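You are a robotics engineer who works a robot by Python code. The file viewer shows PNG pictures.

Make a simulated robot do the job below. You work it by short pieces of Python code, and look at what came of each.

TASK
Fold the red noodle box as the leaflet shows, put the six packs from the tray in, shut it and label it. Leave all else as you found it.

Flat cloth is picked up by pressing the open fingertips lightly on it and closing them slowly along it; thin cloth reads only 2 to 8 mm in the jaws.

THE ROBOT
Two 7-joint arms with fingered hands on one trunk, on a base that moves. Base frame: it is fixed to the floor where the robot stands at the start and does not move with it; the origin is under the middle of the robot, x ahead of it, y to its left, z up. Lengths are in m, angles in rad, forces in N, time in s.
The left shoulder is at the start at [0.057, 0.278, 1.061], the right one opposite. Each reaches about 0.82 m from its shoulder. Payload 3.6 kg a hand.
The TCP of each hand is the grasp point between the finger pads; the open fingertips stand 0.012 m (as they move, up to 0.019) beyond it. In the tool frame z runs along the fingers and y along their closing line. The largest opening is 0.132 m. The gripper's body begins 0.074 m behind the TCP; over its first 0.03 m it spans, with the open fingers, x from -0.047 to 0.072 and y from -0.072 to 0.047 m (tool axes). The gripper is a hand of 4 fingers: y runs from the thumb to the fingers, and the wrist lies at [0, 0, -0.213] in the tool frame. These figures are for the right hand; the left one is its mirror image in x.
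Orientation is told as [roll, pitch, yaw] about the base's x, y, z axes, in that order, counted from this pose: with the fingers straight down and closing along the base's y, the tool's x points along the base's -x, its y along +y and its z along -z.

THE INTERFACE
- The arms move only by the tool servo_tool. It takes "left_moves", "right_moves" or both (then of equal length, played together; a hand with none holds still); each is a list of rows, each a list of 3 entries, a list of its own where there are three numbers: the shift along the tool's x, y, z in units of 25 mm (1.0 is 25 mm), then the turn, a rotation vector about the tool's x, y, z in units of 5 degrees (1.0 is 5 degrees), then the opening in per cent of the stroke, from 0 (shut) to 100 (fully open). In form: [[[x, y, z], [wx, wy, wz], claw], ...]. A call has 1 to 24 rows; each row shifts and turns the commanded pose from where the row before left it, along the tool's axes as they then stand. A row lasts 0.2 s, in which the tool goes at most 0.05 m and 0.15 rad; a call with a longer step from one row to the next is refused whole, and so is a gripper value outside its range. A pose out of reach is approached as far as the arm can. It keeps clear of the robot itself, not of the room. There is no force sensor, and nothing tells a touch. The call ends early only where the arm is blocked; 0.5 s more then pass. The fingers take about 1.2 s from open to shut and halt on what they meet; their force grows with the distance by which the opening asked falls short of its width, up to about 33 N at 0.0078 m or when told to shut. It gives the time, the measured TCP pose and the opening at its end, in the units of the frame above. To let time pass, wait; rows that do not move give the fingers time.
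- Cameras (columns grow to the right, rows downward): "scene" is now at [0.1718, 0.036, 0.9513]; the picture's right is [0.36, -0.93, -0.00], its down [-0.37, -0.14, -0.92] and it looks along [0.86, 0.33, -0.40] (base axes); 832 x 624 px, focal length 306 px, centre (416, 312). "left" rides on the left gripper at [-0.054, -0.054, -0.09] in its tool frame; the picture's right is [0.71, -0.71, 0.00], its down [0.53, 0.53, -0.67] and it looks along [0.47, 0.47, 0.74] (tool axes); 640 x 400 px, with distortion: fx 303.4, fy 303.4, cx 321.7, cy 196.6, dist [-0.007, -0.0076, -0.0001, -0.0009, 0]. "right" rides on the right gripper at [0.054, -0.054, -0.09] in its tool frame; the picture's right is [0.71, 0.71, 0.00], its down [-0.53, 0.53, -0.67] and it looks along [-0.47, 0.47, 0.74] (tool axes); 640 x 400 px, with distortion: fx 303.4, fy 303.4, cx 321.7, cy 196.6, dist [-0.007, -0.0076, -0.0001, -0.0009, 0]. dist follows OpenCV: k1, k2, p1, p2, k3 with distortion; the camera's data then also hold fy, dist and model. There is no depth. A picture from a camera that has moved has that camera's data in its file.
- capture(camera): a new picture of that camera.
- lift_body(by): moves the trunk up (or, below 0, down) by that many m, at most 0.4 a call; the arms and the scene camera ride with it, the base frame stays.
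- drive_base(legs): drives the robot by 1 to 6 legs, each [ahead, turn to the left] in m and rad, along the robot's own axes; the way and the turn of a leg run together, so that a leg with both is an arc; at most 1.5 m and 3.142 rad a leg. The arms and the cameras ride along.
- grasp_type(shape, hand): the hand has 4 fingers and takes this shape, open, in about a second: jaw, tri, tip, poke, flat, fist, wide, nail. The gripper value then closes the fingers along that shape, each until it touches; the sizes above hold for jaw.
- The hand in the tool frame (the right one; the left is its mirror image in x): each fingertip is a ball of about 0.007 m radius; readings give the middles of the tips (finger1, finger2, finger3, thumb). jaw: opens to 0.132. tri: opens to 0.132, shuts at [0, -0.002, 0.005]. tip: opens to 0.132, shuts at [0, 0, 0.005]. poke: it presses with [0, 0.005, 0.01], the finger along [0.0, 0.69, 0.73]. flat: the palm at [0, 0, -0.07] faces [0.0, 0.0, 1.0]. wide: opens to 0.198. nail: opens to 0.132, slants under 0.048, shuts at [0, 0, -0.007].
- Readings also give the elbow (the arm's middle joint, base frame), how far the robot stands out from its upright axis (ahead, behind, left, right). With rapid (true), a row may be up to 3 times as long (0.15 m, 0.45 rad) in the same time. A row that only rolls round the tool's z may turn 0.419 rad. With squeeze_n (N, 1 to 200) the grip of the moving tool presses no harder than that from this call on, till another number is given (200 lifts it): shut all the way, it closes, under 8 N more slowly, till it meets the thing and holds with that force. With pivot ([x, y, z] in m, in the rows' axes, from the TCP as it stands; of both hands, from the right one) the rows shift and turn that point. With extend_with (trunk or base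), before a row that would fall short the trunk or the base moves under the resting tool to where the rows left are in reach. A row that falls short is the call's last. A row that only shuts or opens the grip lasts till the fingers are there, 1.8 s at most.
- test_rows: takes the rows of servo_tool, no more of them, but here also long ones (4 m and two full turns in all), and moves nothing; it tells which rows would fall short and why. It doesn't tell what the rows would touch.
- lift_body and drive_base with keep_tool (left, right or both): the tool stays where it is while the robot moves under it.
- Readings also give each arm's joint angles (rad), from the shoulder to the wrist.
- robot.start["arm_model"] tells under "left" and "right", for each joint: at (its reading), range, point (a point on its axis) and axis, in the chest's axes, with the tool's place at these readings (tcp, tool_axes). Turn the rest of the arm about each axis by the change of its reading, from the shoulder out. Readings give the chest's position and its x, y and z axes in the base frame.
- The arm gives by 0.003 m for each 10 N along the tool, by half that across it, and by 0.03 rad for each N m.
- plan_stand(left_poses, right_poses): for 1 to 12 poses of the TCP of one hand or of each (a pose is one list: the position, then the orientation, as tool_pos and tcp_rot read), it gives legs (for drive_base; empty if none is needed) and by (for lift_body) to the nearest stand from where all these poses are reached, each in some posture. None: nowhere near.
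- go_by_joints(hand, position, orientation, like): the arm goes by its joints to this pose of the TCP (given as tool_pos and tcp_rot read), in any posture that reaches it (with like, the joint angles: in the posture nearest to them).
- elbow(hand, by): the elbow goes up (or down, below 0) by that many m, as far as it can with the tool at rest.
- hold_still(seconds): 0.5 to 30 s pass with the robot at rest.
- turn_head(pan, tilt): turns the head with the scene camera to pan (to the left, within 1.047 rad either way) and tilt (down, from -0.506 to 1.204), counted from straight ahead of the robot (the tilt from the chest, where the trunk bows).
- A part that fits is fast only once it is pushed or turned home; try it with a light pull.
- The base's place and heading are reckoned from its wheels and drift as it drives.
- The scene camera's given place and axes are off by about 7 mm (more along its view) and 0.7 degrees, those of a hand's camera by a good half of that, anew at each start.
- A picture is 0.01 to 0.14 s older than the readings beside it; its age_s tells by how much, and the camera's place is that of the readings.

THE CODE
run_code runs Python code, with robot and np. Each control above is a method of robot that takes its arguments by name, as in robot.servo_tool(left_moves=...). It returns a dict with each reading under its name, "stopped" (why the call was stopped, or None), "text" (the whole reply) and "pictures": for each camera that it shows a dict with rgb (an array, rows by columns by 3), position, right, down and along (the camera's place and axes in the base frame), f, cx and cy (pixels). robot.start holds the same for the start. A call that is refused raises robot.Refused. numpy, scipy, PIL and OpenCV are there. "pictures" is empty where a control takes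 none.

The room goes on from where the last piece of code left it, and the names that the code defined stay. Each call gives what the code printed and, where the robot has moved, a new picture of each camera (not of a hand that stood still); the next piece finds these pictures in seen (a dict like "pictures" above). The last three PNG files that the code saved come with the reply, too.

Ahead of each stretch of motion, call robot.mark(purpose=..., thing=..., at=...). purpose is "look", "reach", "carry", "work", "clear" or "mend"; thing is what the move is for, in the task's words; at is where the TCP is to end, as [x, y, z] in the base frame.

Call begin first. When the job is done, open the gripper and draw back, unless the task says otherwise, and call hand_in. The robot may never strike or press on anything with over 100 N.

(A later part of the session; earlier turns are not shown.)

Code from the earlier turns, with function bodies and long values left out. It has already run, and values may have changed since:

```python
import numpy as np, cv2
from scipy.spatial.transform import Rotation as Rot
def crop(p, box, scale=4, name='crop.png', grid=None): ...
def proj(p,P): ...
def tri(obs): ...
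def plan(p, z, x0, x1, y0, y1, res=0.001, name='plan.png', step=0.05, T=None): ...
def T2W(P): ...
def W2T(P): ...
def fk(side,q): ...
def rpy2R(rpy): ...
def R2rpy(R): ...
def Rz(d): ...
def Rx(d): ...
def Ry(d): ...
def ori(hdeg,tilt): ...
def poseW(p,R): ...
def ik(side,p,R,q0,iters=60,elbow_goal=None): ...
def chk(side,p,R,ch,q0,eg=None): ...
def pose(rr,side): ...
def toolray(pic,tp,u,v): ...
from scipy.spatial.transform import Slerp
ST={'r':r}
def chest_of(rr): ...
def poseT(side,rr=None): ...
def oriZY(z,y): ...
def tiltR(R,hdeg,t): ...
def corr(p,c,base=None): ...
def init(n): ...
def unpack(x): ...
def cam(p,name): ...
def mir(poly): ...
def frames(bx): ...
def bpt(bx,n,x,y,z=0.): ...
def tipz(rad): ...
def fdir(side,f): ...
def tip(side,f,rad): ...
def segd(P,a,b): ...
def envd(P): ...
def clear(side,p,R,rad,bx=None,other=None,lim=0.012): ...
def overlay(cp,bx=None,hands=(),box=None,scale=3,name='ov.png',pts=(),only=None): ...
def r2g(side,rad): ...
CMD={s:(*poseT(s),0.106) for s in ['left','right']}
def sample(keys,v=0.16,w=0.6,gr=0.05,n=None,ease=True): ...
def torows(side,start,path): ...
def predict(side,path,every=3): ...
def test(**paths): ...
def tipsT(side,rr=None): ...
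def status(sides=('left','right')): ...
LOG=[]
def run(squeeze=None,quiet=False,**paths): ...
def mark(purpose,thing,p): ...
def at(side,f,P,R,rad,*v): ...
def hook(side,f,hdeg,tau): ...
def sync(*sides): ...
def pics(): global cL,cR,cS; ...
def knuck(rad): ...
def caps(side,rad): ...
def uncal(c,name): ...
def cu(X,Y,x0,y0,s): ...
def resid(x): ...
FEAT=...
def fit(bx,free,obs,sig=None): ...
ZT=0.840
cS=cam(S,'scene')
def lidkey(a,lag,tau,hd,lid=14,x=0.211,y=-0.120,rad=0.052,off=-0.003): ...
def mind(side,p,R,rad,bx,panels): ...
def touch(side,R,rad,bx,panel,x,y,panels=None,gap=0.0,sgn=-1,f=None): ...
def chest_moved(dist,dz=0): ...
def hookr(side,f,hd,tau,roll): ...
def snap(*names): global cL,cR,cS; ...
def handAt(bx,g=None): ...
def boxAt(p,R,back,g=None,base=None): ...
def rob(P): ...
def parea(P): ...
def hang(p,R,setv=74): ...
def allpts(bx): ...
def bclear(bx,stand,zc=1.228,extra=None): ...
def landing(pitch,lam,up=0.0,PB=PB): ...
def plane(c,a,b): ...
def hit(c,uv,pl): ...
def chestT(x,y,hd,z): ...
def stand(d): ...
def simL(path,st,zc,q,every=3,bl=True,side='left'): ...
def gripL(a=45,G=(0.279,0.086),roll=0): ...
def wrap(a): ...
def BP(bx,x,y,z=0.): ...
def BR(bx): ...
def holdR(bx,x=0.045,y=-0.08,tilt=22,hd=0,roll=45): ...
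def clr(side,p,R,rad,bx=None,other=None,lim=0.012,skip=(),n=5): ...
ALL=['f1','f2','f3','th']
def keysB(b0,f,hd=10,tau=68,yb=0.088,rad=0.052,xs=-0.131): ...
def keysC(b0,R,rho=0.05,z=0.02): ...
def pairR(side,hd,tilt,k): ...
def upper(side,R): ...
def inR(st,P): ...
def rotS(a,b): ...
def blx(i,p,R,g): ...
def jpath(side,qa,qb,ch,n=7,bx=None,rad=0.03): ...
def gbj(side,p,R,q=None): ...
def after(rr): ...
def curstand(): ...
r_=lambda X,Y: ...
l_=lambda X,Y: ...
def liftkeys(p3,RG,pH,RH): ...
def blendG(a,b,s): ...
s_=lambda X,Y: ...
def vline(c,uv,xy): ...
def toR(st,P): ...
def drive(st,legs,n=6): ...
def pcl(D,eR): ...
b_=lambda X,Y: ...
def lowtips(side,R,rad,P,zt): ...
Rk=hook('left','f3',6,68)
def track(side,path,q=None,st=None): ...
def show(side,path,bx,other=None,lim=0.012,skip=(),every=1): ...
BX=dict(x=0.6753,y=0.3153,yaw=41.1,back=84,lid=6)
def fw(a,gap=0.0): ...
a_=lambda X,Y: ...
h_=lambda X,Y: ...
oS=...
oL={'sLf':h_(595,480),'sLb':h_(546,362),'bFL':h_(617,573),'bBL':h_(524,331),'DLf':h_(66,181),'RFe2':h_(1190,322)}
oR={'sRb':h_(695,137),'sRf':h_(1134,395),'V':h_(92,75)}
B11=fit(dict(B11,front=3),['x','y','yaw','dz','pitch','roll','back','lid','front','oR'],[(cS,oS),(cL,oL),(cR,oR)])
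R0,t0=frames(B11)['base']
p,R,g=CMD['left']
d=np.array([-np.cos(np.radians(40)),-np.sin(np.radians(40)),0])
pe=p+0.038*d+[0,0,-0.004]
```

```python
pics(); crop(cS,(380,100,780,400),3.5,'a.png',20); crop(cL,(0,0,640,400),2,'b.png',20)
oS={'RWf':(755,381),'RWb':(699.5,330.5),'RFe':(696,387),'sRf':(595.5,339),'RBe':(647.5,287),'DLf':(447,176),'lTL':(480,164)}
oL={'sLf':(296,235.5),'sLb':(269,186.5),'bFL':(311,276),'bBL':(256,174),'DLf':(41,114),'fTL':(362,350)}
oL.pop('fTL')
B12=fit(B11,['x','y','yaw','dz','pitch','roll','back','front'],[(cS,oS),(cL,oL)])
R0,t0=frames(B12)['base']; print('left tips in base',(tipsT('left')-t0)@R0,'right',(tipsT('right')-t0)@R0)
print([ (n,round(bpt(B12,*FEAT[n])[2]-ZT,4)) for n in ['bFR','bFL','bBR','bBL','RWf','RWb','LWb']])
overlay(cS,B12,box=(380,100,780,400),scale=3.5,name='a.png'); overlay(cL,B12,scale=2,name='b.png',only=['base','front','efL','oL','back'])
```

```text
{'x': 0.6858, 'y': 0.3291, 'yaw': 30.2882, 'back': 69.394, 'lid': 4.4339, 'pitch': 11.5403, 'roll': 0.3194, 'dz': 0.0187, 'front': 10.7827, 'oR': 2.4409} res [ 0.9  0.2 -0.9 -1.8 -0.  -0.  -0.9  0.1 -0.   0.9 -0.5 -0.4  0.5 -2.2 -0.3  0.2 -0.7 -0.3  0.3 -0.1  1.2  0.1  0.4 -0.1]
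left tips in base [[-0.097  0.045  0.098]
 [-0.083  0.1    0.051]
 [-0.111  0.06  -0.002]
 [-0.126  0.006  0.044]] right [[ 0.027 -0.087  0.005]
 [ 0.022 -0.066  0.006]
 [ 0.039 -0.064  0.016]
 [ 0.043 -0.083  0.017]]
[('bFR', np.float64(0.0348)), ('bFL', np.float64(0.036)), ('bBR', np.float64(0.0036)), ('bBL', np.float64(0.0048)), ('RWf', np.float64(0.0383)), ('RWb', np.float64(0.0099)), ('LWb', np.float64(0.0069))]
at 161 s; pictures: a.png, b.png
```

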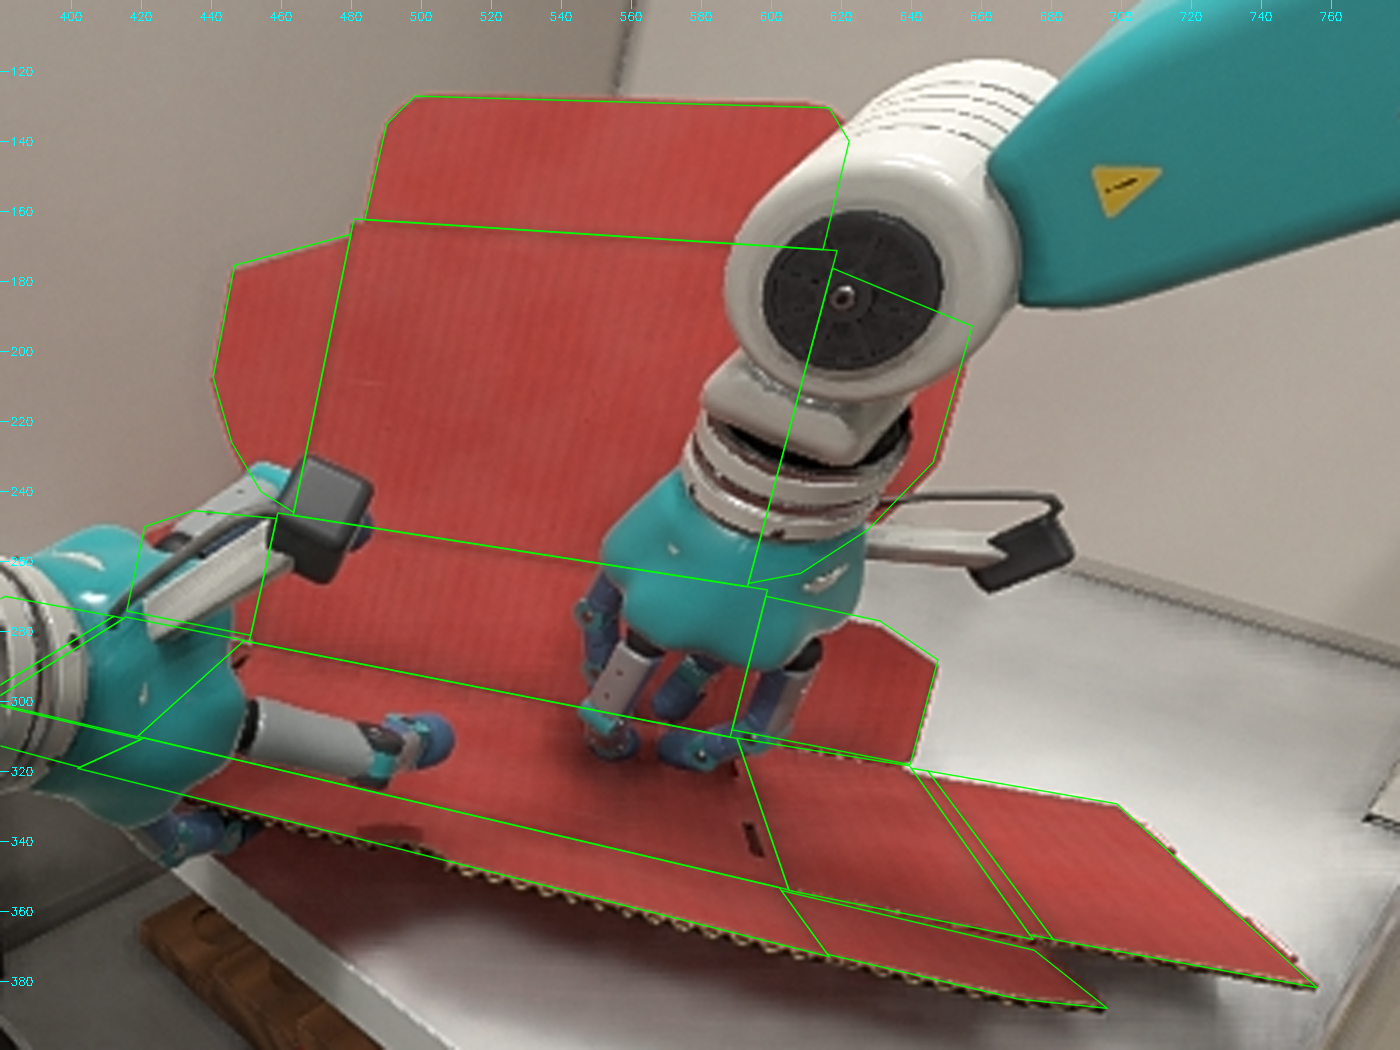

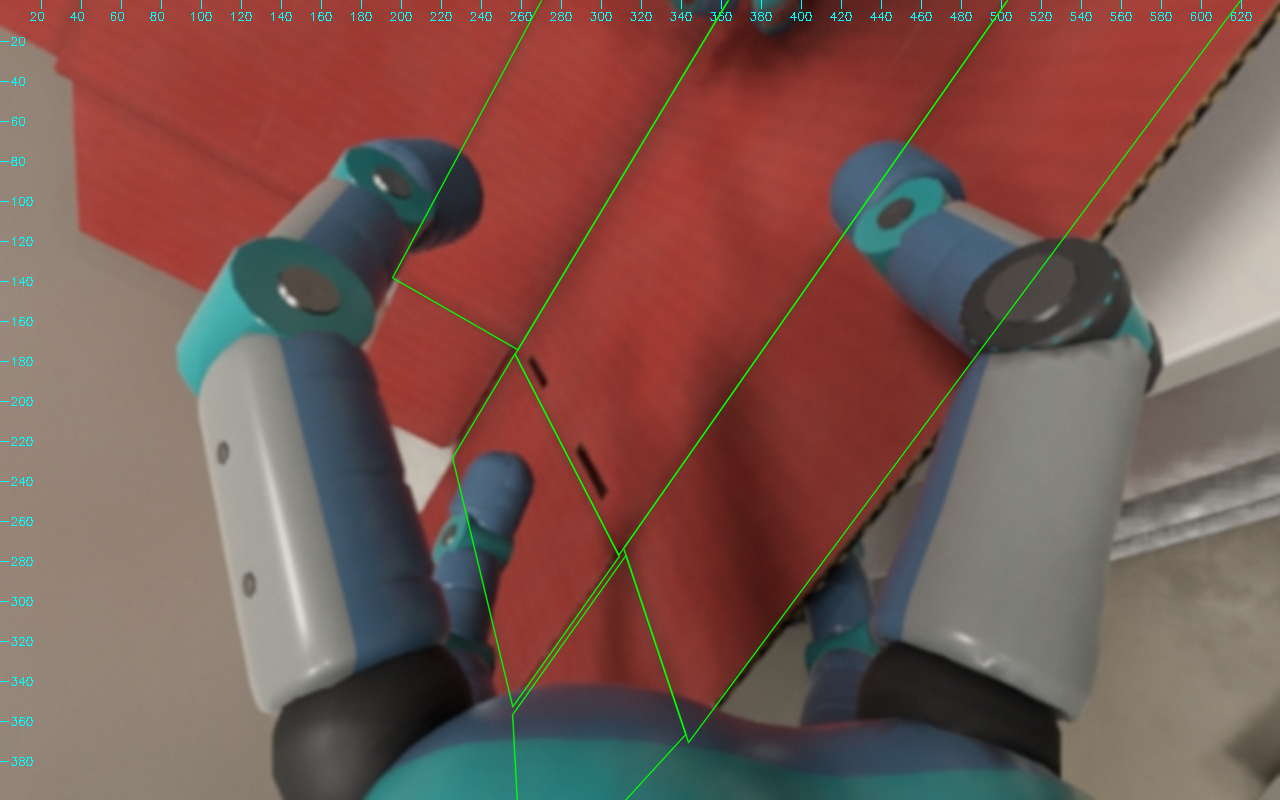

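```python
p,R,g=CMD['left']; d=np.array([-np.cos(np.radians(38)),-np.sin(np.radians(38)),0])
pe=p+0.032*d+[0,0,-0.004]; pr,Rr,gr=CMD['right']
pl=sample([(p,R,g),(pe,R,g)],v=0.04); n=len(pl)
prr=[(pr+[0,0,-0.006*max(0,(i-1))/(n-2)],Rr,gr) for i in range(n)]
run(left=pl,right=prr); print(tipsT('left')[2],tipsT('right'))
```

```text
left p [0.548 0.304 0.926] dev mm [ 0.5 -1.7 -1.3] rot dev deg [ 0.09 -0.06 -0.14] open 0.0905 elbow [0.103 0.426 0.98 ] q [ 0.3   0.59 -0.92  2.11 -0.26 -0.86  2.5 ]
right p [0.751 0.28  0.863] dev mm [ 3.7 -0.2 13.2] rot dev deg [ 0.2  -0.35 -0.07] open 0.0139 elbow [ 0.646 -0.018  1.205] q [ 1.5   0.23 -1.9   0.92 -1.59  0.8   1.78]
[0.533 0.303 0.876] [[0.752 0.266 0.854]
 [0.737 0.282 0.854]
 [0.753 0.293 0.862]
 [0.766 0.279 0.862]]
at 163 s; pictures: scene, right, left
```

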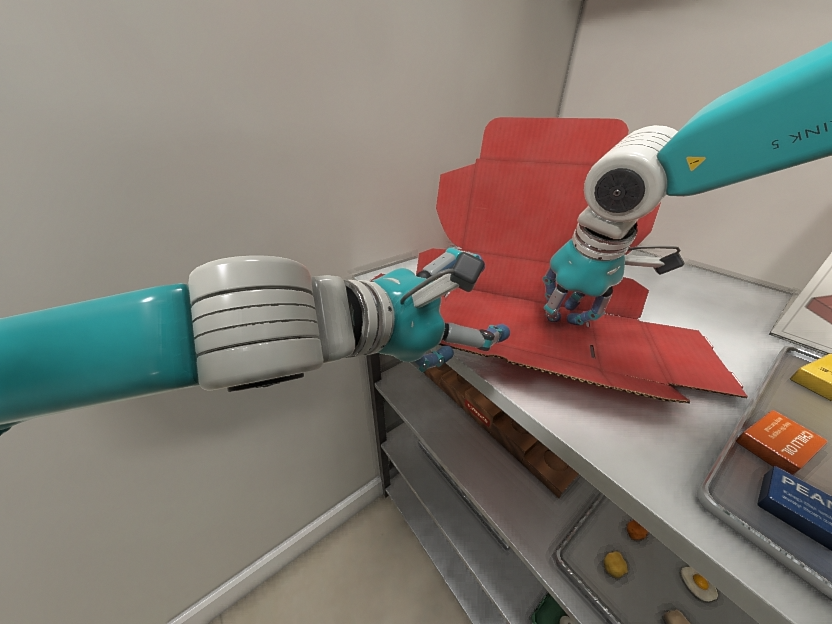

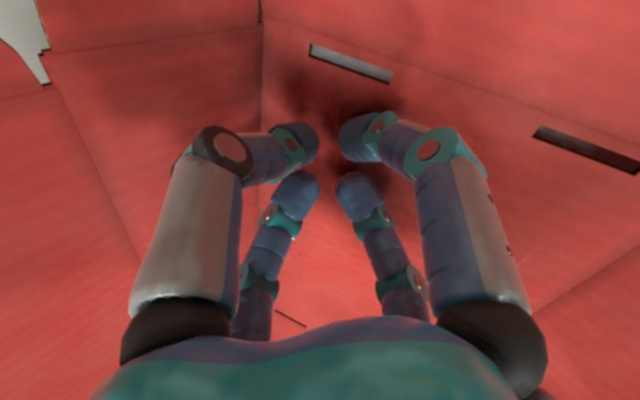

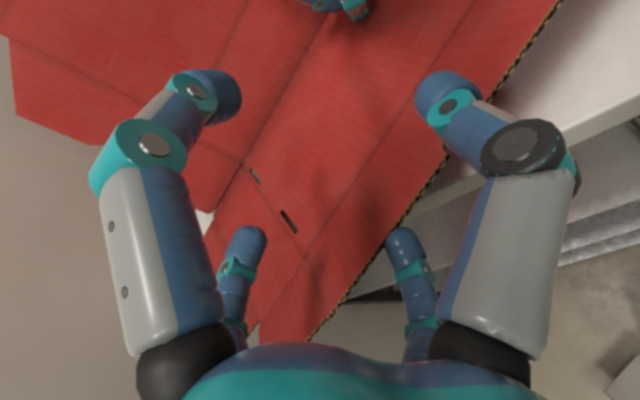

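```python
pics(); crop(cS,(380,100,780,420),3.5,'a.png',20); crop(cL,(200,100,520,400),4,'b.png',20)
oS={'RWf':(747.5,397.5),'RWb':(698.5,330.5),'RFe':(690.5,402),'sRf':(593,351.5),'RBe':(648,290),'DLf':(440.5,174),'lTL':(477,158),'LBe':(419,254)}
oL={'sLf':(288.5,221.5),'sLb':(255,176.5),'bFL':(304,257),'bBL':(241,163),'DLf':(16,115),'nL':(446,156),'nR':(460,137)}
oL.pop('nR'); oR={'sRb':(351,63.5),'sRf':(590,149),'V':(51,83)}; oR.pop('sRf')
B13=fit(B12,['x','y','yaw','dz','pitch','roll','back','front','oR'],[(cS,oS),(cL,oL),(cR,oR)])
R0,t0=frames(B13)['base']; Rf,tf=frames(B13)['front']; print('left tip in front',(tipsT('left')[2]-tf)@Rf,'right',(tipsT('right')-t0)@R0)
print([ (n,round(bpt(B13,*FEAT[n])[2]-ZT,4)) for n in ['bFR','bFL','bBR','bBL','RWf','RWb','LWb']])
overlay(cS,B13,box=(380,100,780,420),scale=3.5,name='a.png'); overlay(cL,B13,box=(200,100,520,400),scale=4,name='b.png',only=['base','front','efL','oL','back'])
```

```text
{'x': 0.6841, 'y': 0.3258, 'yaw': 30.4845, 'back': 71.8889, 'lid': 4.4339, 'pitch': 4.5833, 'roll': 0.2258, 'dz': 0.0065, 'front': 20.8922, 'oR': 2.6287} res [ 0.5 -0.   0.5  0.8 -1.   0.7 -1.  -0.2  1.7  0.3  1.4 -0.8  0.2 -0.6  0.4 -2.2 -0.4 -1.   1.4 -0.8  1.6 -2.5  2.6  1.   3.1 -3.1  0.3 -2.6 -1.9  5.1  0.4  2.3]
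left tip in front [-0.145  0.057 -0.008] right [[ 0.028 -0.086  0.009]
 [ 0.023 -0.064  0.008]
 [ 0.042 -0.063  0.018]
 [ 0.046 -0.082  0.019]]
[('bFR', np.float64(0.0133)), ('bFL', np.float64(0.0142)), ('bBR', np.float64(0.0008)), ('bBL', np.float64(0.0018)), ('RWf', np.float64(0.0186)), ('RWb', np.float64(0.0072)), ('LWb', np.float64(0.0028))]
at 163 s; pictures: a.png, b.png
```

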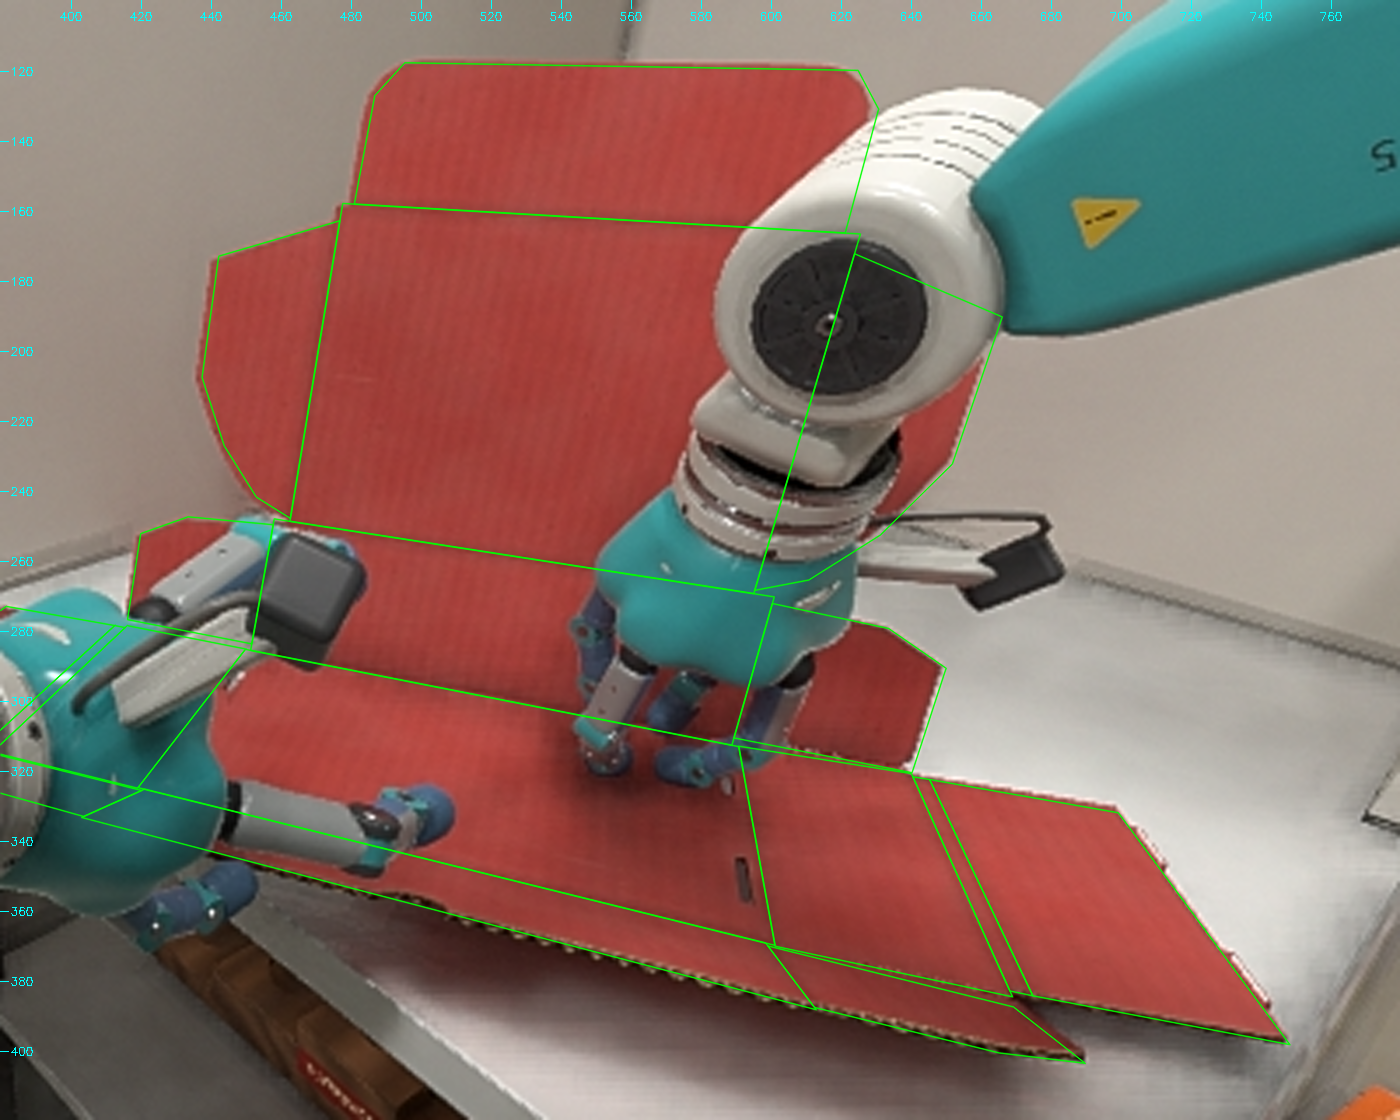

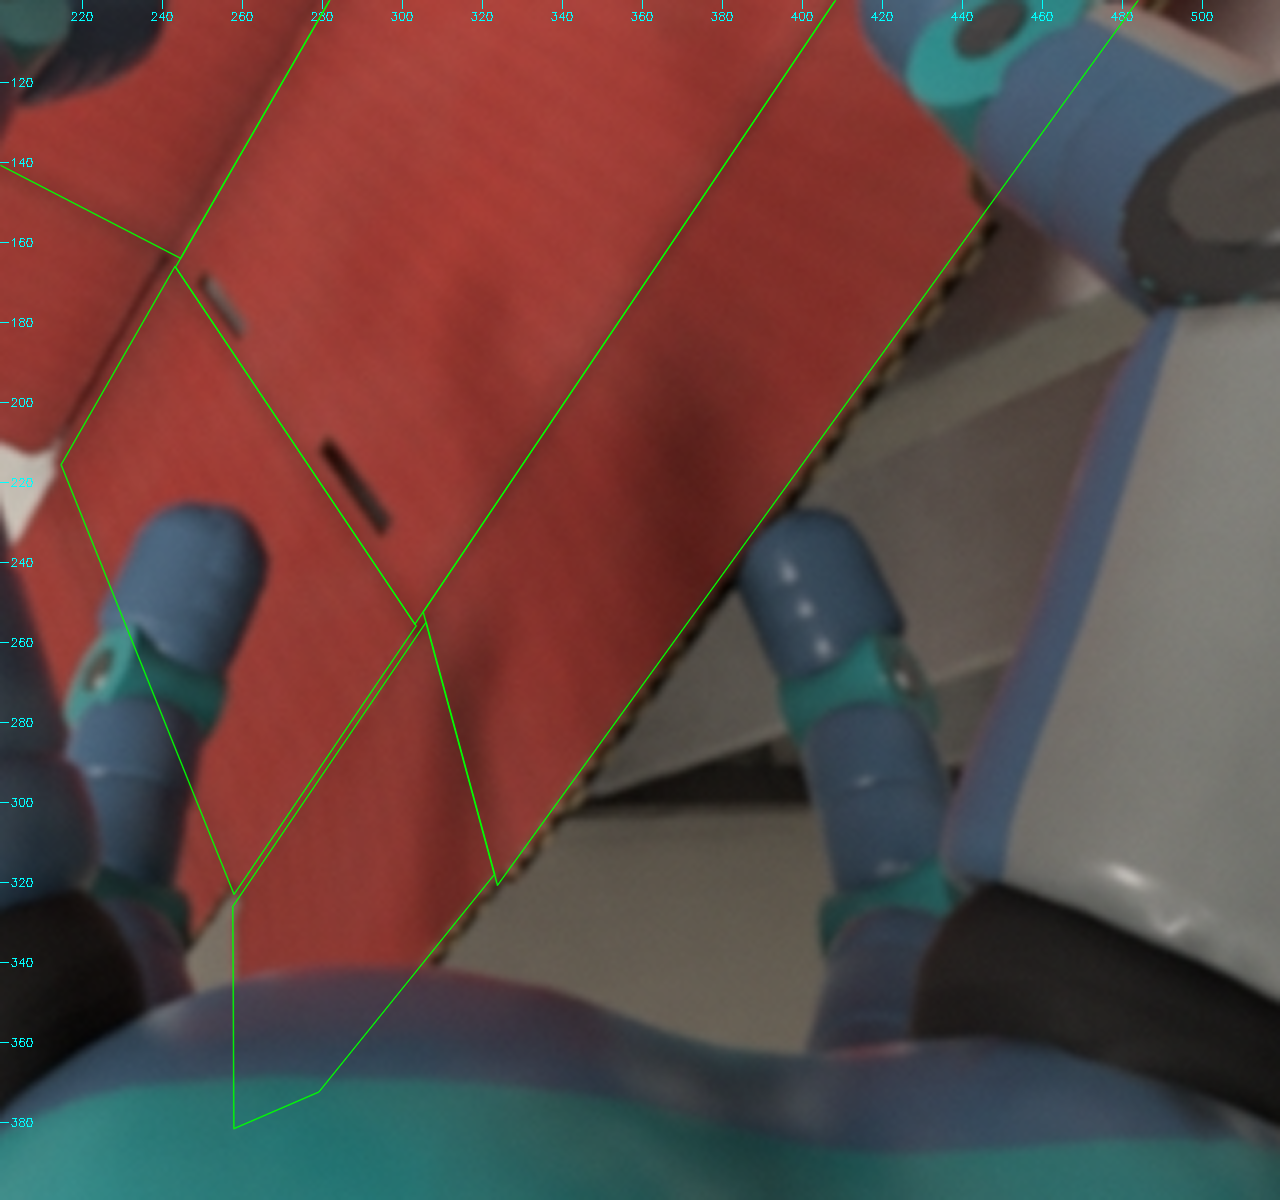

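```python
BX=dict(x=0.6841,y=0.3258,yaw=30.5,back=76,lid=4.5)
def fwp(pol,r=0.0595,y=0.042): return at('left','f3',BP(BX,-0.0765-r*np.cos(np.radians(pol)),y,r*np.sin(np.radians(pol))),Rk,0.052)
K=[CMD['left'][:3],fwp(38,0.062,0.05),fwp(52,0.0605,0.044),fwp(66)]
pl=sample(K,v=0.04); n=len(pl); pr,Rr,gr=CMD['right']
prr=[(pr+[0,0,-0.004*min(1,max(0,(i-1))/3)],Rr,gr) for i in range(n)]
for a in (66,100,125,140): print(a,clr('left',*fwp(a),dict(BX,front=a+9),('right',*poseT('right'),0.014),lim=0.02))
mark('work','red noodle box: front wall up',K[-1][0])
run(left=pl,right=prr); print(tipsT('left')[2],tipsT('right'))
```

```text
66 f3t/front:-0
100 f3t/front:-0
125 f3t/front:-0 tht-palm/other:28
140 f3t/front:-0 tht-palm/other:25
left p [0.588 0.312 0.946] dev mm [-3.1 -0.8  0.1] rot dev deg [ 0.09  0.23 -0.09] open 0.0906 elbow [0.146 0.433 0.989] q [ 0.44  0.55 -0.92  2.03 -0.16 -0.9   2.48]
right p [0.749 0.279 0.859] dev mm [ 2.  -0.4 13.2] rot dev deg [ 0.2  -0.35 -0.01] open 0.0141 elbow [ 0.646 -0.015  1.204] q [ 1.5   0.22 -1.9   0.91 -1.59  0.79  1.77]
[0.574 0.31  0.896] [[0.75  0.268 0.85 ]
 [0.737 0.282 0.85 ]
 [0.751 0.293 0.858]
 [0.765 0.279 0.858]]
at 165 s; pictures: scene, right, left
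```

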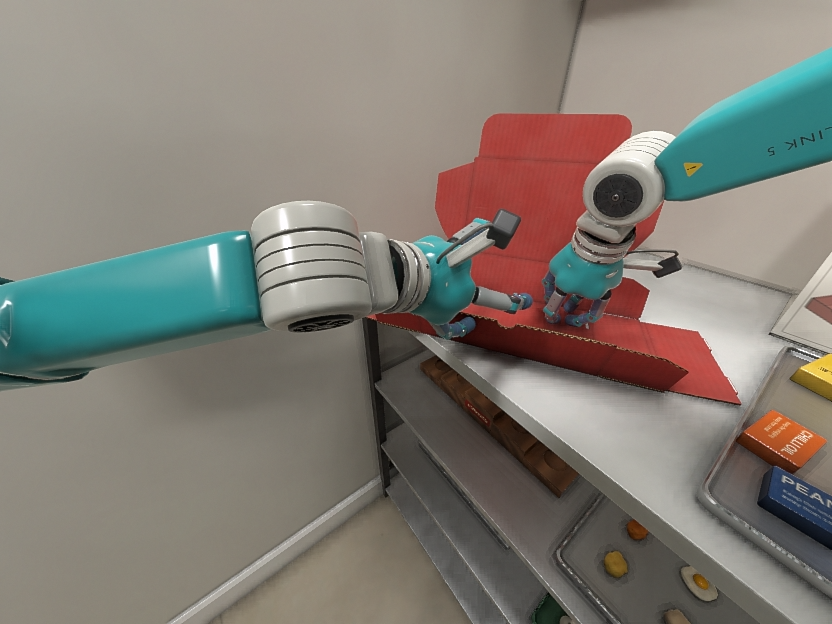

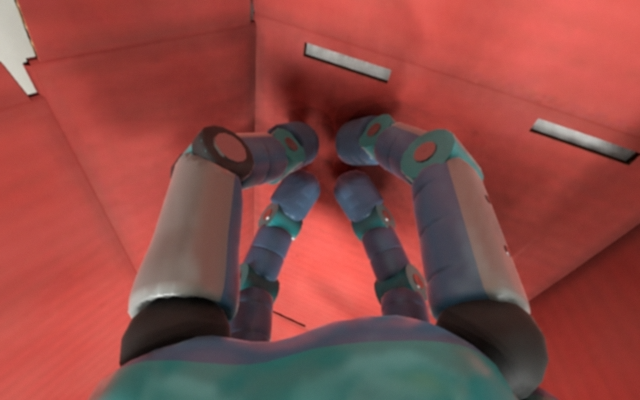

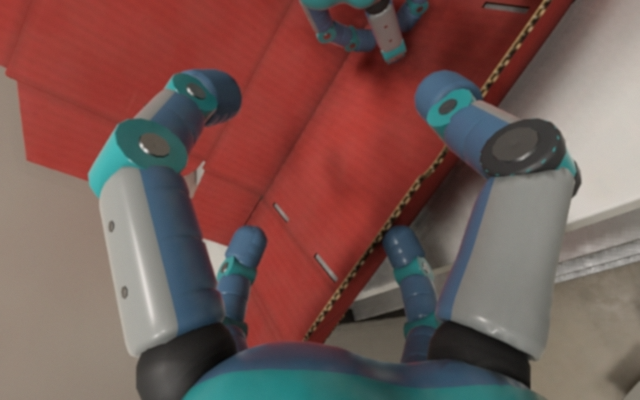

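```python
pics()
oS={'RWf':(740.5,404),'RWb':(698.5,332),'RFe':(688.5,372),'RBe':(649.5,290),'DLf':(438.5,173.5),'lTL':(475,157.5),'nL':(498,323),'nR':(517,327.5)}
oL={'sLf':(326,268),'sLb':(281,212),'bBL':(262,196),'DLf':(29,160),'sRf':(506,7.5),'nL':(447,150)}
oR={'sRb':(347,62),'sRf':(583,140),'V':(36,94)}
B14=fit(dict(BX,front=75),['x','y','yaw','back','front','oR'],[(cS,oS),(cL,oL),(cR,oR)])
Rf,tf=frames(B14)['front']; print('left tip in front',(tipsT('left')[2]-tf)@Rf)
overlay(cS,B14,box=(340,100,780,420),scale=3,name='a.png')
```

```text
{'x': 0.684, 'y': 0.325, 'yaw': 31.0613, 'back': 72.0821, 'lid': 4.5, 'front': 67.7976, 'oR': 1.7629} res [  1.1   0.8  -0.7  -0.4   0.7   2.4   0.7  -0.   -0.   -0.9  -0.7  -1.6  -1.2   0.   -1.1  -0.3   4.3  -0.2   3.6   0.7   4.6   1.2   0.4   1.3   4.3  -1.9 -12.2  28.5  -2.1  -0.5  -0.3   0.6  -0.2
  -0.5]
left tip in front [-0.137  0.044 -0.003]
at 165 s; pictures: a.png
```

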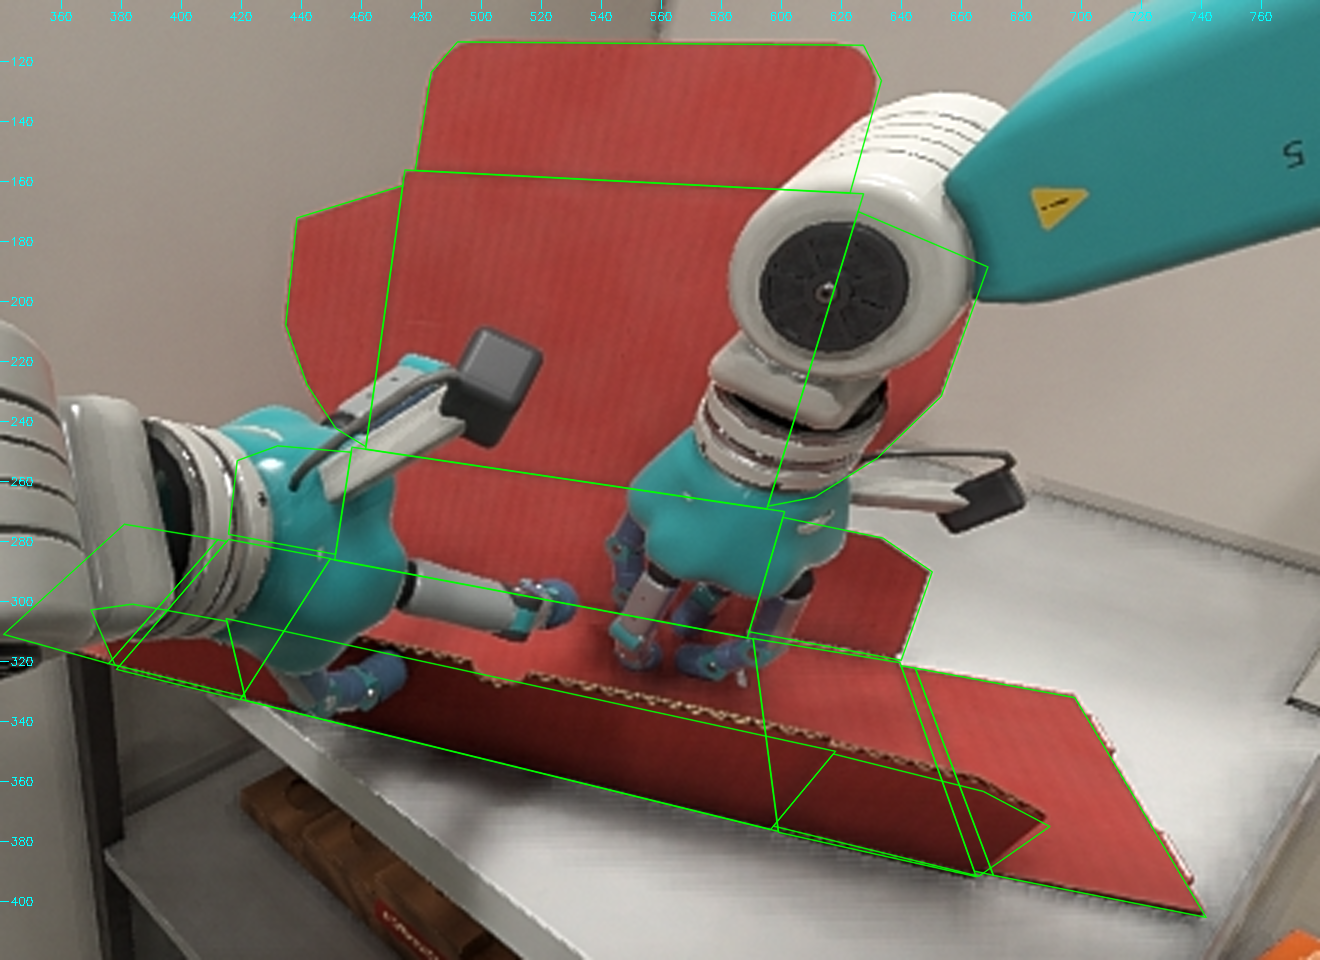

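```python
BX=dict(x=0.684,y=0.325,yaw=31.0,back=72,lid=4.5)
for a in (130,140,150): print(a,clr('right',*poseT('right'),0.014,dict(BX,front=a),skip=('base','table'),lim=0.03))
K=[CMD['left'][:3]]+[fwp(a,0.058,0.046) for a in (85,100,116,132)]
pl=sample(K,v=0.06)
mark('work','red noodle box: front wall up',K[-1][0])
run(left=pl); status(['right']); print(tipsT('left')[2],np.array(ST['r']['left_fingertips'])[2])
```

```text
130 f2p/front:8 f1t/oR:20 f1p/efR:20 tht/back:24
140 f2p/front:1 f1p/efR:14 f1t/oR:20 tht/back:24
150 f2p/front:-3 f1p/efR:9 f1t/oR:20 tht/back:24
left p [0.64  0.345 0.935] dev mm [-3.  -1.4  1.3] rot dev deg [-0.14  0.09 -0.22] open 0.0893 elbow [0.18  0.444 1.006] q [ 0.56  0.52 -0.9   1.8  -0.07 -0.76  2.48]
right p [0.75  0.281 0.858] dev mm [ 3.   1.5 12.1] rot dev deg [ 0.43 -0.41 -0.14] open 0.0146 elbow [ 0.651 -0.015  1.199] q [ 1.49  0.22 -1.9   0.91 -1.59  0.79  1.77]
[0.626 0.344 0.888] [0.049 0.    0.005]
at 167 s; pictures: scene, left
```

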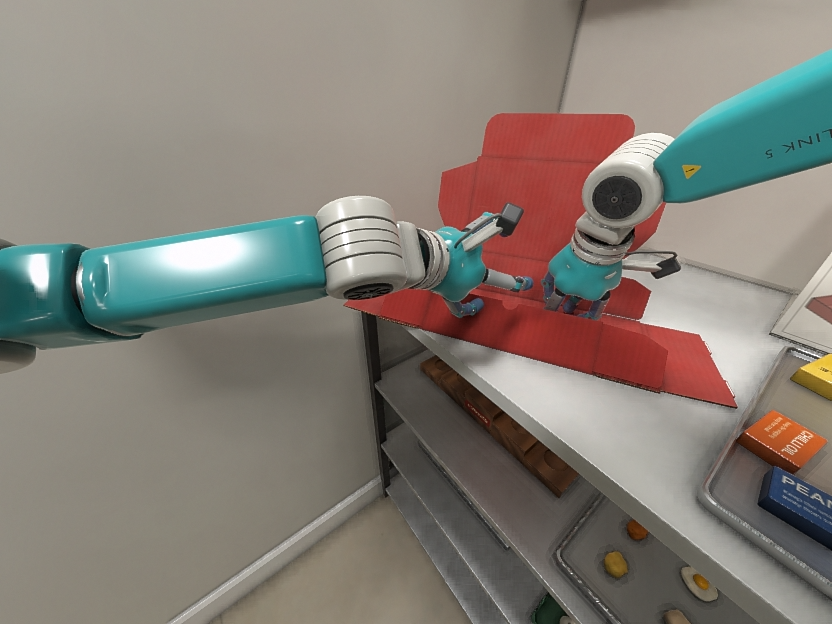

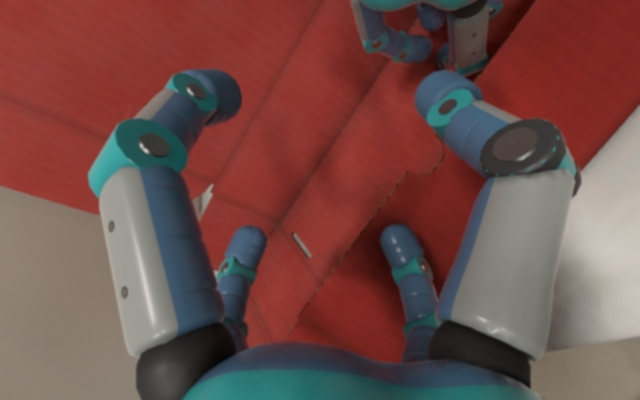

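```python
pics(); crop(cS,(340,240,760,420),3.3,'b.png',20); crop(cR,(0,0,640,400),2,'c.png',20)
oS={'RWf':(736.5,407),'RWb':(699,333.5),'RFe':(668,350),'RBe':(650,292),'DLf':(441.5,172.5),'lTL':(478,156.5),'LWf':(344.5,305),('efR',-0.08,-0.187):(663,391),'bFR':(594,375)}
oL={'sLb':(301.5,245.5),'bBL':(274,228),'nL':(406,172)}
B15=fit(dict(BX,front=135),['x','y','yaw','back','front'],[(cS,oS),(cL,oL)])
Rf,tf=frames(B15)['front']; print('left tip in front',(tipsT('left')[2]-tf)@Rf)
overlay(cS,B15,box=(340,100,780,420),scale=3,name='a.png')
```

```text
{'x': 0.6871, 'y': 0.3304, 'yaw': 29.1481, 'back': 69.6511, 'lid': 4.5, 'front': 131.3872} res [-1.9  1.2 -2.4  1.6 -1.  -0.3 -0.  -2.1  1.  -0.4 -0.5 -0.3 -2.1  0.5 -4.  -2.3 -2.4 -0.3  3.  -0.3  8.6 -4.7  6.5 -1.3]
left tip in front [-0.131  0.042 -0.009]
at 167 s; pictures: b.png, c.png, a.png
```

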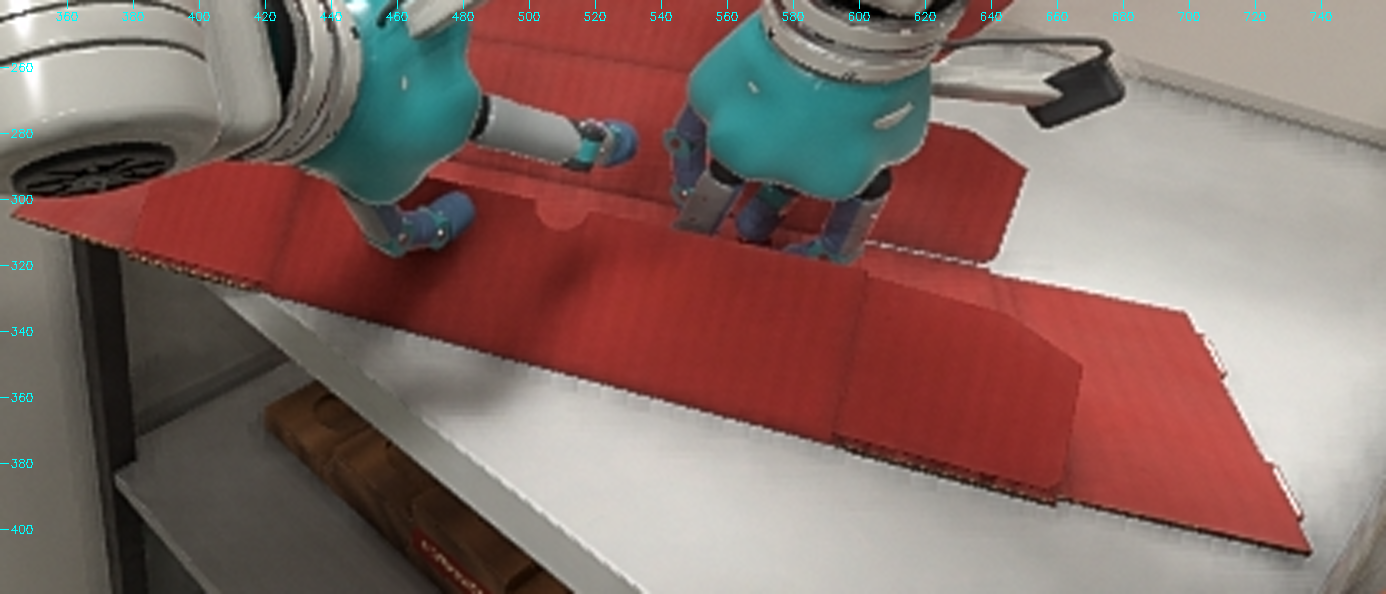

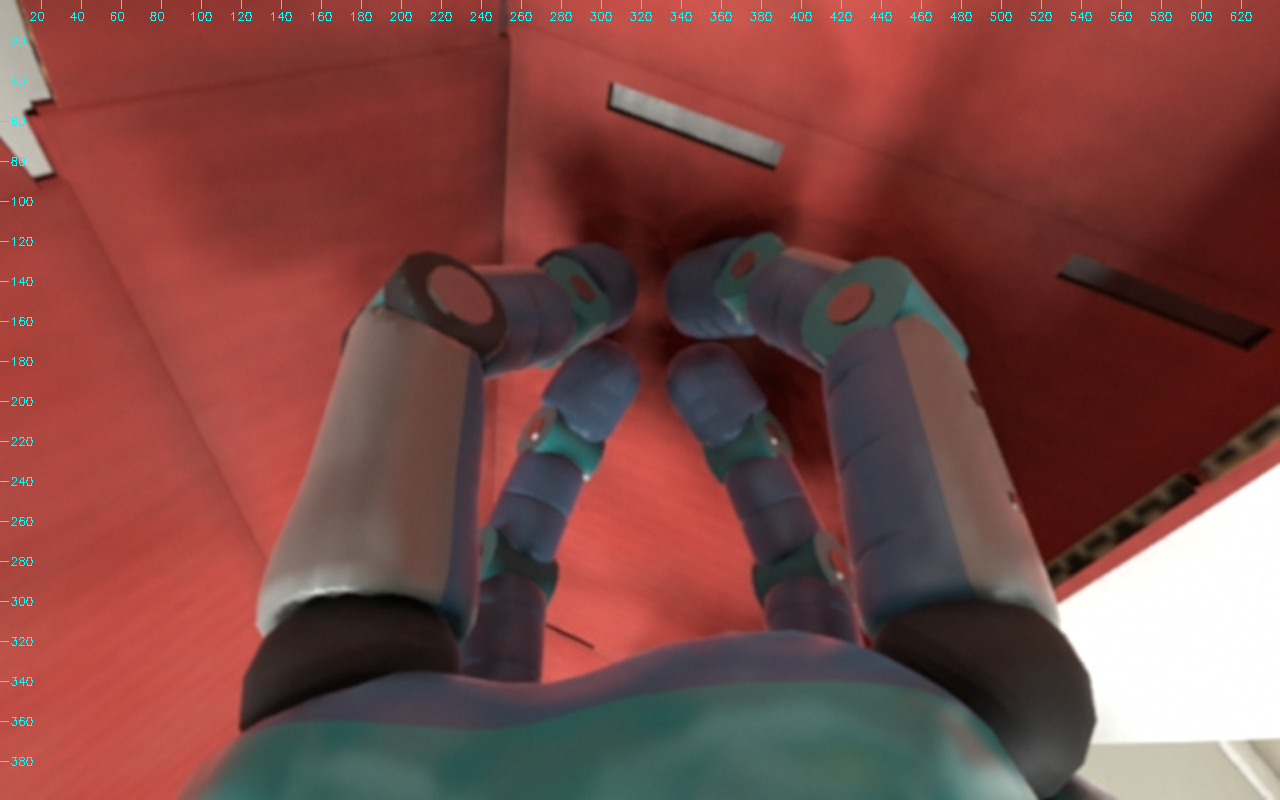

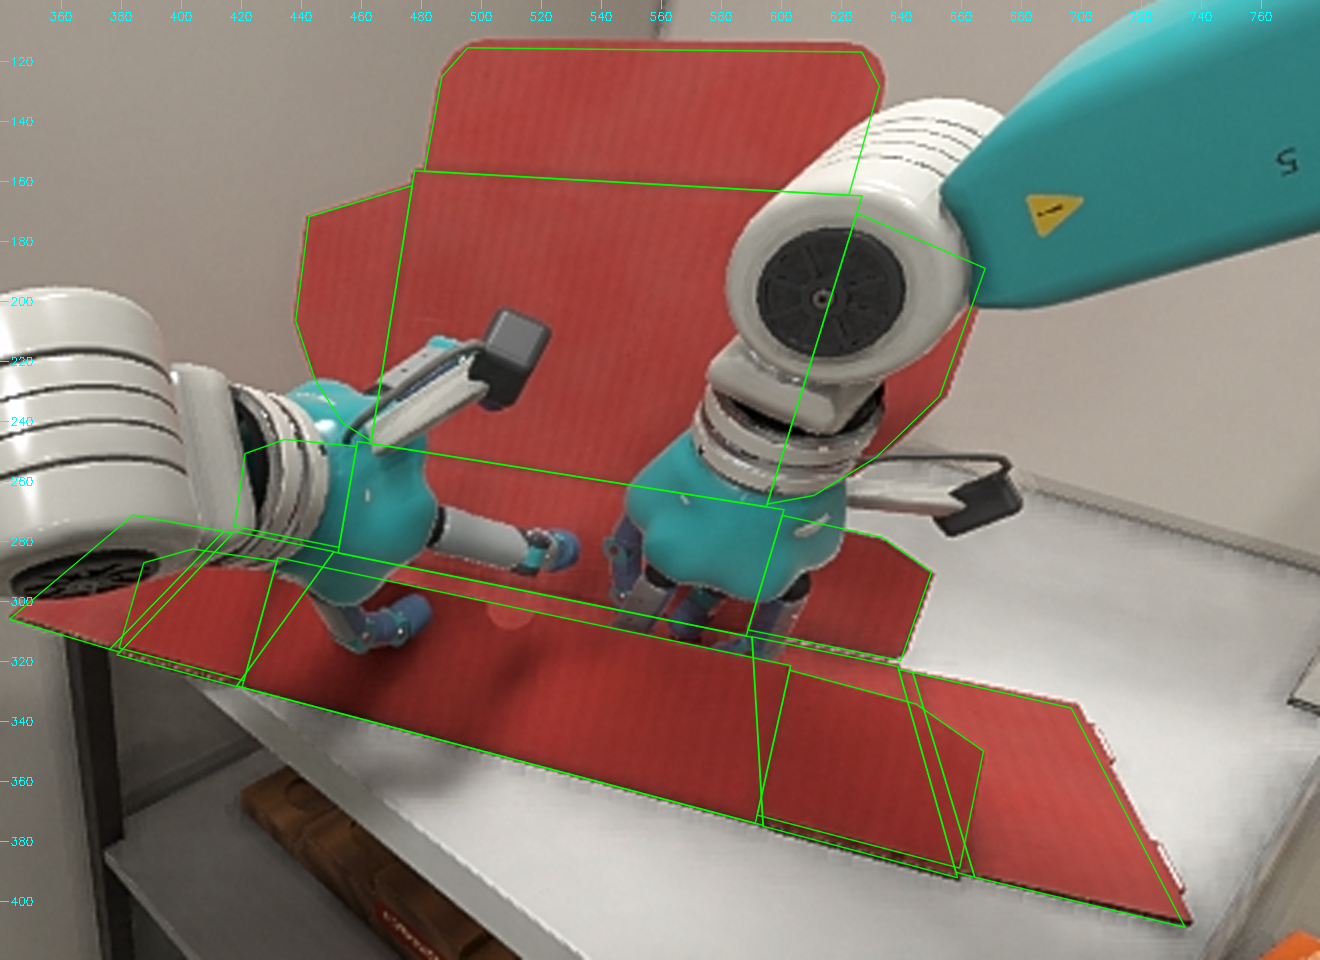

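```python
BX=dict(x=0.6865,y=0.329,yaw=29.4,back=72,lid=4.5,front=78); OT=('right',*poseT('right'),0.014)
def camdir(side,R): return R@np.array([1 if side=='right' else -1,-1,0])/2**.5
Rc=[ori(BX['yaw']+90*k,0) for k in range(4)]; Rc=max(Rc,key=lambda R:(BR(BX).T@camdir('left',R))@[1,1,0])
HOV=at('left',ALL,BP(BX,0.003,0.168,0.092),Rc,0.106)
sl=Slerp([0,1],Rot.from_matrix([Rk,Rc])); a70=fwp(66,0.058,0.046)
K=[CMD['left'][:3]]+[(*fwp(a,0.058,0.046),0.06) for a in (112,92,72)]+[(fwp(60,0.075,0.05)[0]+[0,0,0.012],Rk,0.052,0.1),(BP(BX,-0.085,0.10,0.155),sl(0.35).as_matrix(),0.06),(BP(BX,-0.035,0.155,0.135),sl(0.8).as_matrix(),0.09),HOV]
pl=sample(K,v=0.16,w=0.65); track('left',pl); show('left',pl[6:],BX,OT,0.015); print(test(left=pl))
```

```text
left rows 25 elbow y 0.308..0.445 z min 0.98 margin 0.03 (joint 7 row 18) err 0.0141 q end [ 1.1  -0.21  0.73  0.89 -0.58 -1.76  2.97] max dq 0.25
  17 [0.602 0.473 0.925] tht/dL:2 f1t/wall:44
  18 [0.607 0.477 0.913] tht/dL:9 cam/wall:37
every row is in reach
left fingertips at the last pose, as now bent (base frame): [[0.68, 0.378, 0.921], [0.642, 0.315, 0.917], [0.704, 0.28, 0.919], [0.743, 0.34, 0.922]]
at 167 s; pictures: scene
```

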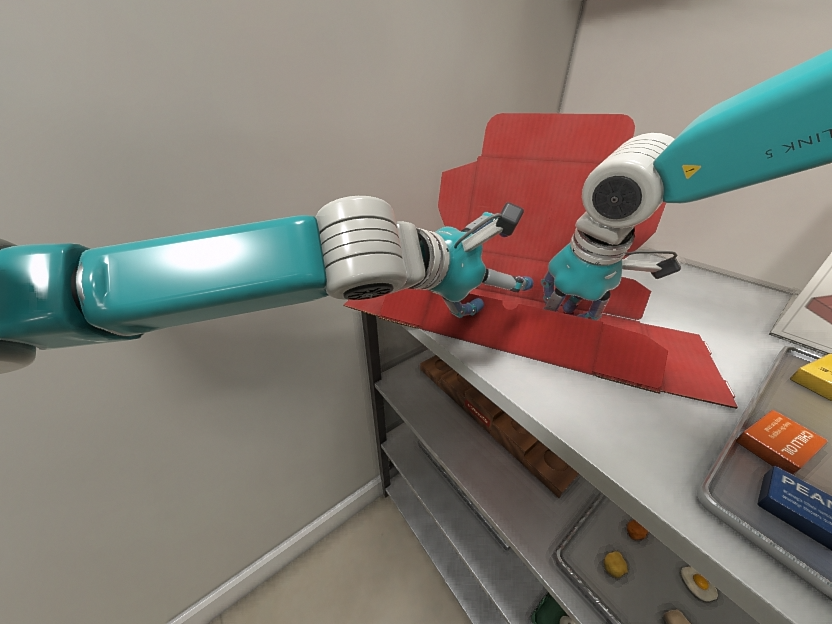

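```python
def earR(bx,cd): return max([ori(bx['yaw']+90*k,0) for k in range(4)],key=lambda R:(BR(bx).T@camdir('left',R))@cd)
BY=dict(BX,x=0.674,y=0.312,yaw=45,back=72,front=78)
H2=lowtips('right',tiltR(ori(45+135,0),45,20),0.014,BP(BY,0.03,-0.045),0.8505)
for cd in ([-1,-1,0],[-1,1,0]):
    Rc=earR(BX,cd); HOV=at('left',ALL,BP(BX,0.003,0.176,0.088),Rc,0.106); Rm=earR(BX,[-1,-1,0])
    sl=Slerp([0,1],Rot.from_matrix([Rk,Rm])); sl2=Slerp([0,1],Rot.from_matrix([Rm,Rc]))
    K=[CMD['left'][:3]]+[(*fwp(a,0.058,0.046),0.06) for a in (112,92,72)]+[(fwp(60,0.075,0.05)[0]+[0,0,0.012],Rk,0.052,0.1),(BP(BX,-0.085,0.10,0.155),sl(0.35).as_matrix(),0.06),(BP(BX,-0.035,0.16,0.135),sl(0.85).as_matrix()@Rm.T@sl2(0.7).as_matrix(),0.085),HOV]
    pl=sample(K,v=0.16,w=0.7); q=track('left',pl); show('left',pl[6:],BX,OT,0.015)
    Ry_=earR(BY,cd)
    for y,rad,e in [(0.165,0.072,20),(0.116,0.028,100),(0.085,0.04,135)]:
        k=at('left',ALL,BP(BY,0.0,y,0.018),Ry_,rad); q=track('left',[k],q); print(clr('left',*k,dict(BY,efL=e,ebL=e),('right',*H2),0.03,skip=('base','table','oL','iL','sL')))
```

```text
left rows 20 elbow y 0.439..0.544 z min 1.00 margin 0.36 (joint 4 row 8) err 0.0002 q end [ 1.31  0.53 -1.36  0.9   1.53 -1.34  0.55] max dq 0.23
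  12 [0.596 0.477 0.926] f3t/wall:44
  13 [0.603 0.484 0.909] f3t/wall:33
left rows 1 elbow y 0.487..0.487 z min 1.17 margin 0.74 (joint 6 row 0) err 0.0000 q end [ 1.22  0.63 -1.42  1.28  1.42 -1.26  1.1 ] max dq 0.00
f2t/ebL:-7 thm/efL:-7
left rows 1 elbow y 0.455..0.455 z min 1.16 margin 0.73 (joint 6 row 0) err 0.0001 q end [ 1.25  0.48 -1.42  1.14  1.43 -1.28  1.11] max dq 0.00
thp/efL:-4 f2p/ebL:-3 thp/front:27
left rows 1 elbow y 0.430..0.430 z min 1.16 margin 0.72 (joint 6 row 0) err 0.0001 q end [ 1.28  0.38 -1.41  1.03  1.43 -1.29  1.1 ] max dq 0.00
thp/efL:-9 f2t/ebL:-6 thp/front:21 f2t/back:25 cam-wrist/other:28
left rows 29 elbow y 0.439..0.548 z min 1.00 margin 0.36 (joint 4 row 8) err 0.0002 q end [ 1.34  0.54 -1.43  0.9   1.58 -1.31 -1.02] max dq 0.23
  21 [0.599 0.48  0.918] tht/wall:42
  22 [0.603 0.484 0.909] tht/wall:33
left rows 1 elbow y 0.487..0.487 z min 1.18 margin 0.79 (joint 6 row 0) err 0.0000 q end [ 1.26  0.63 -1.49  1.28  1.48 -1.22 -0.46] max dq 0.00
f3t/ebL:-7 f1m/efL:-7
left rows 1 elbow y 0.455..0.455 z min 1.17 margin 0.77 (joint 6 row 0) err 0.0001 q end [ 1.29  0.49 -1.49  1.14  1.49 -1.24 -0.45] max dq 0.00
f1p/efL:-4 f3p/ebL:-3 f1p/front:27
left rows 1 elbow y 0.430..0.430 z min 1.17 margin 0.76 (joint 6 row 0) err 0.0001 q end [ 1.31  0.39 -1.48  1.03  1.5  -1.25 -0.46] max dq 0.00
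f1p/efL:-9 f3t/ebL:-6 f1p/front:21 f3t/back:25 f2p-f2p/other:29
at 167 s; pictures: none, as the robot has not moved
```

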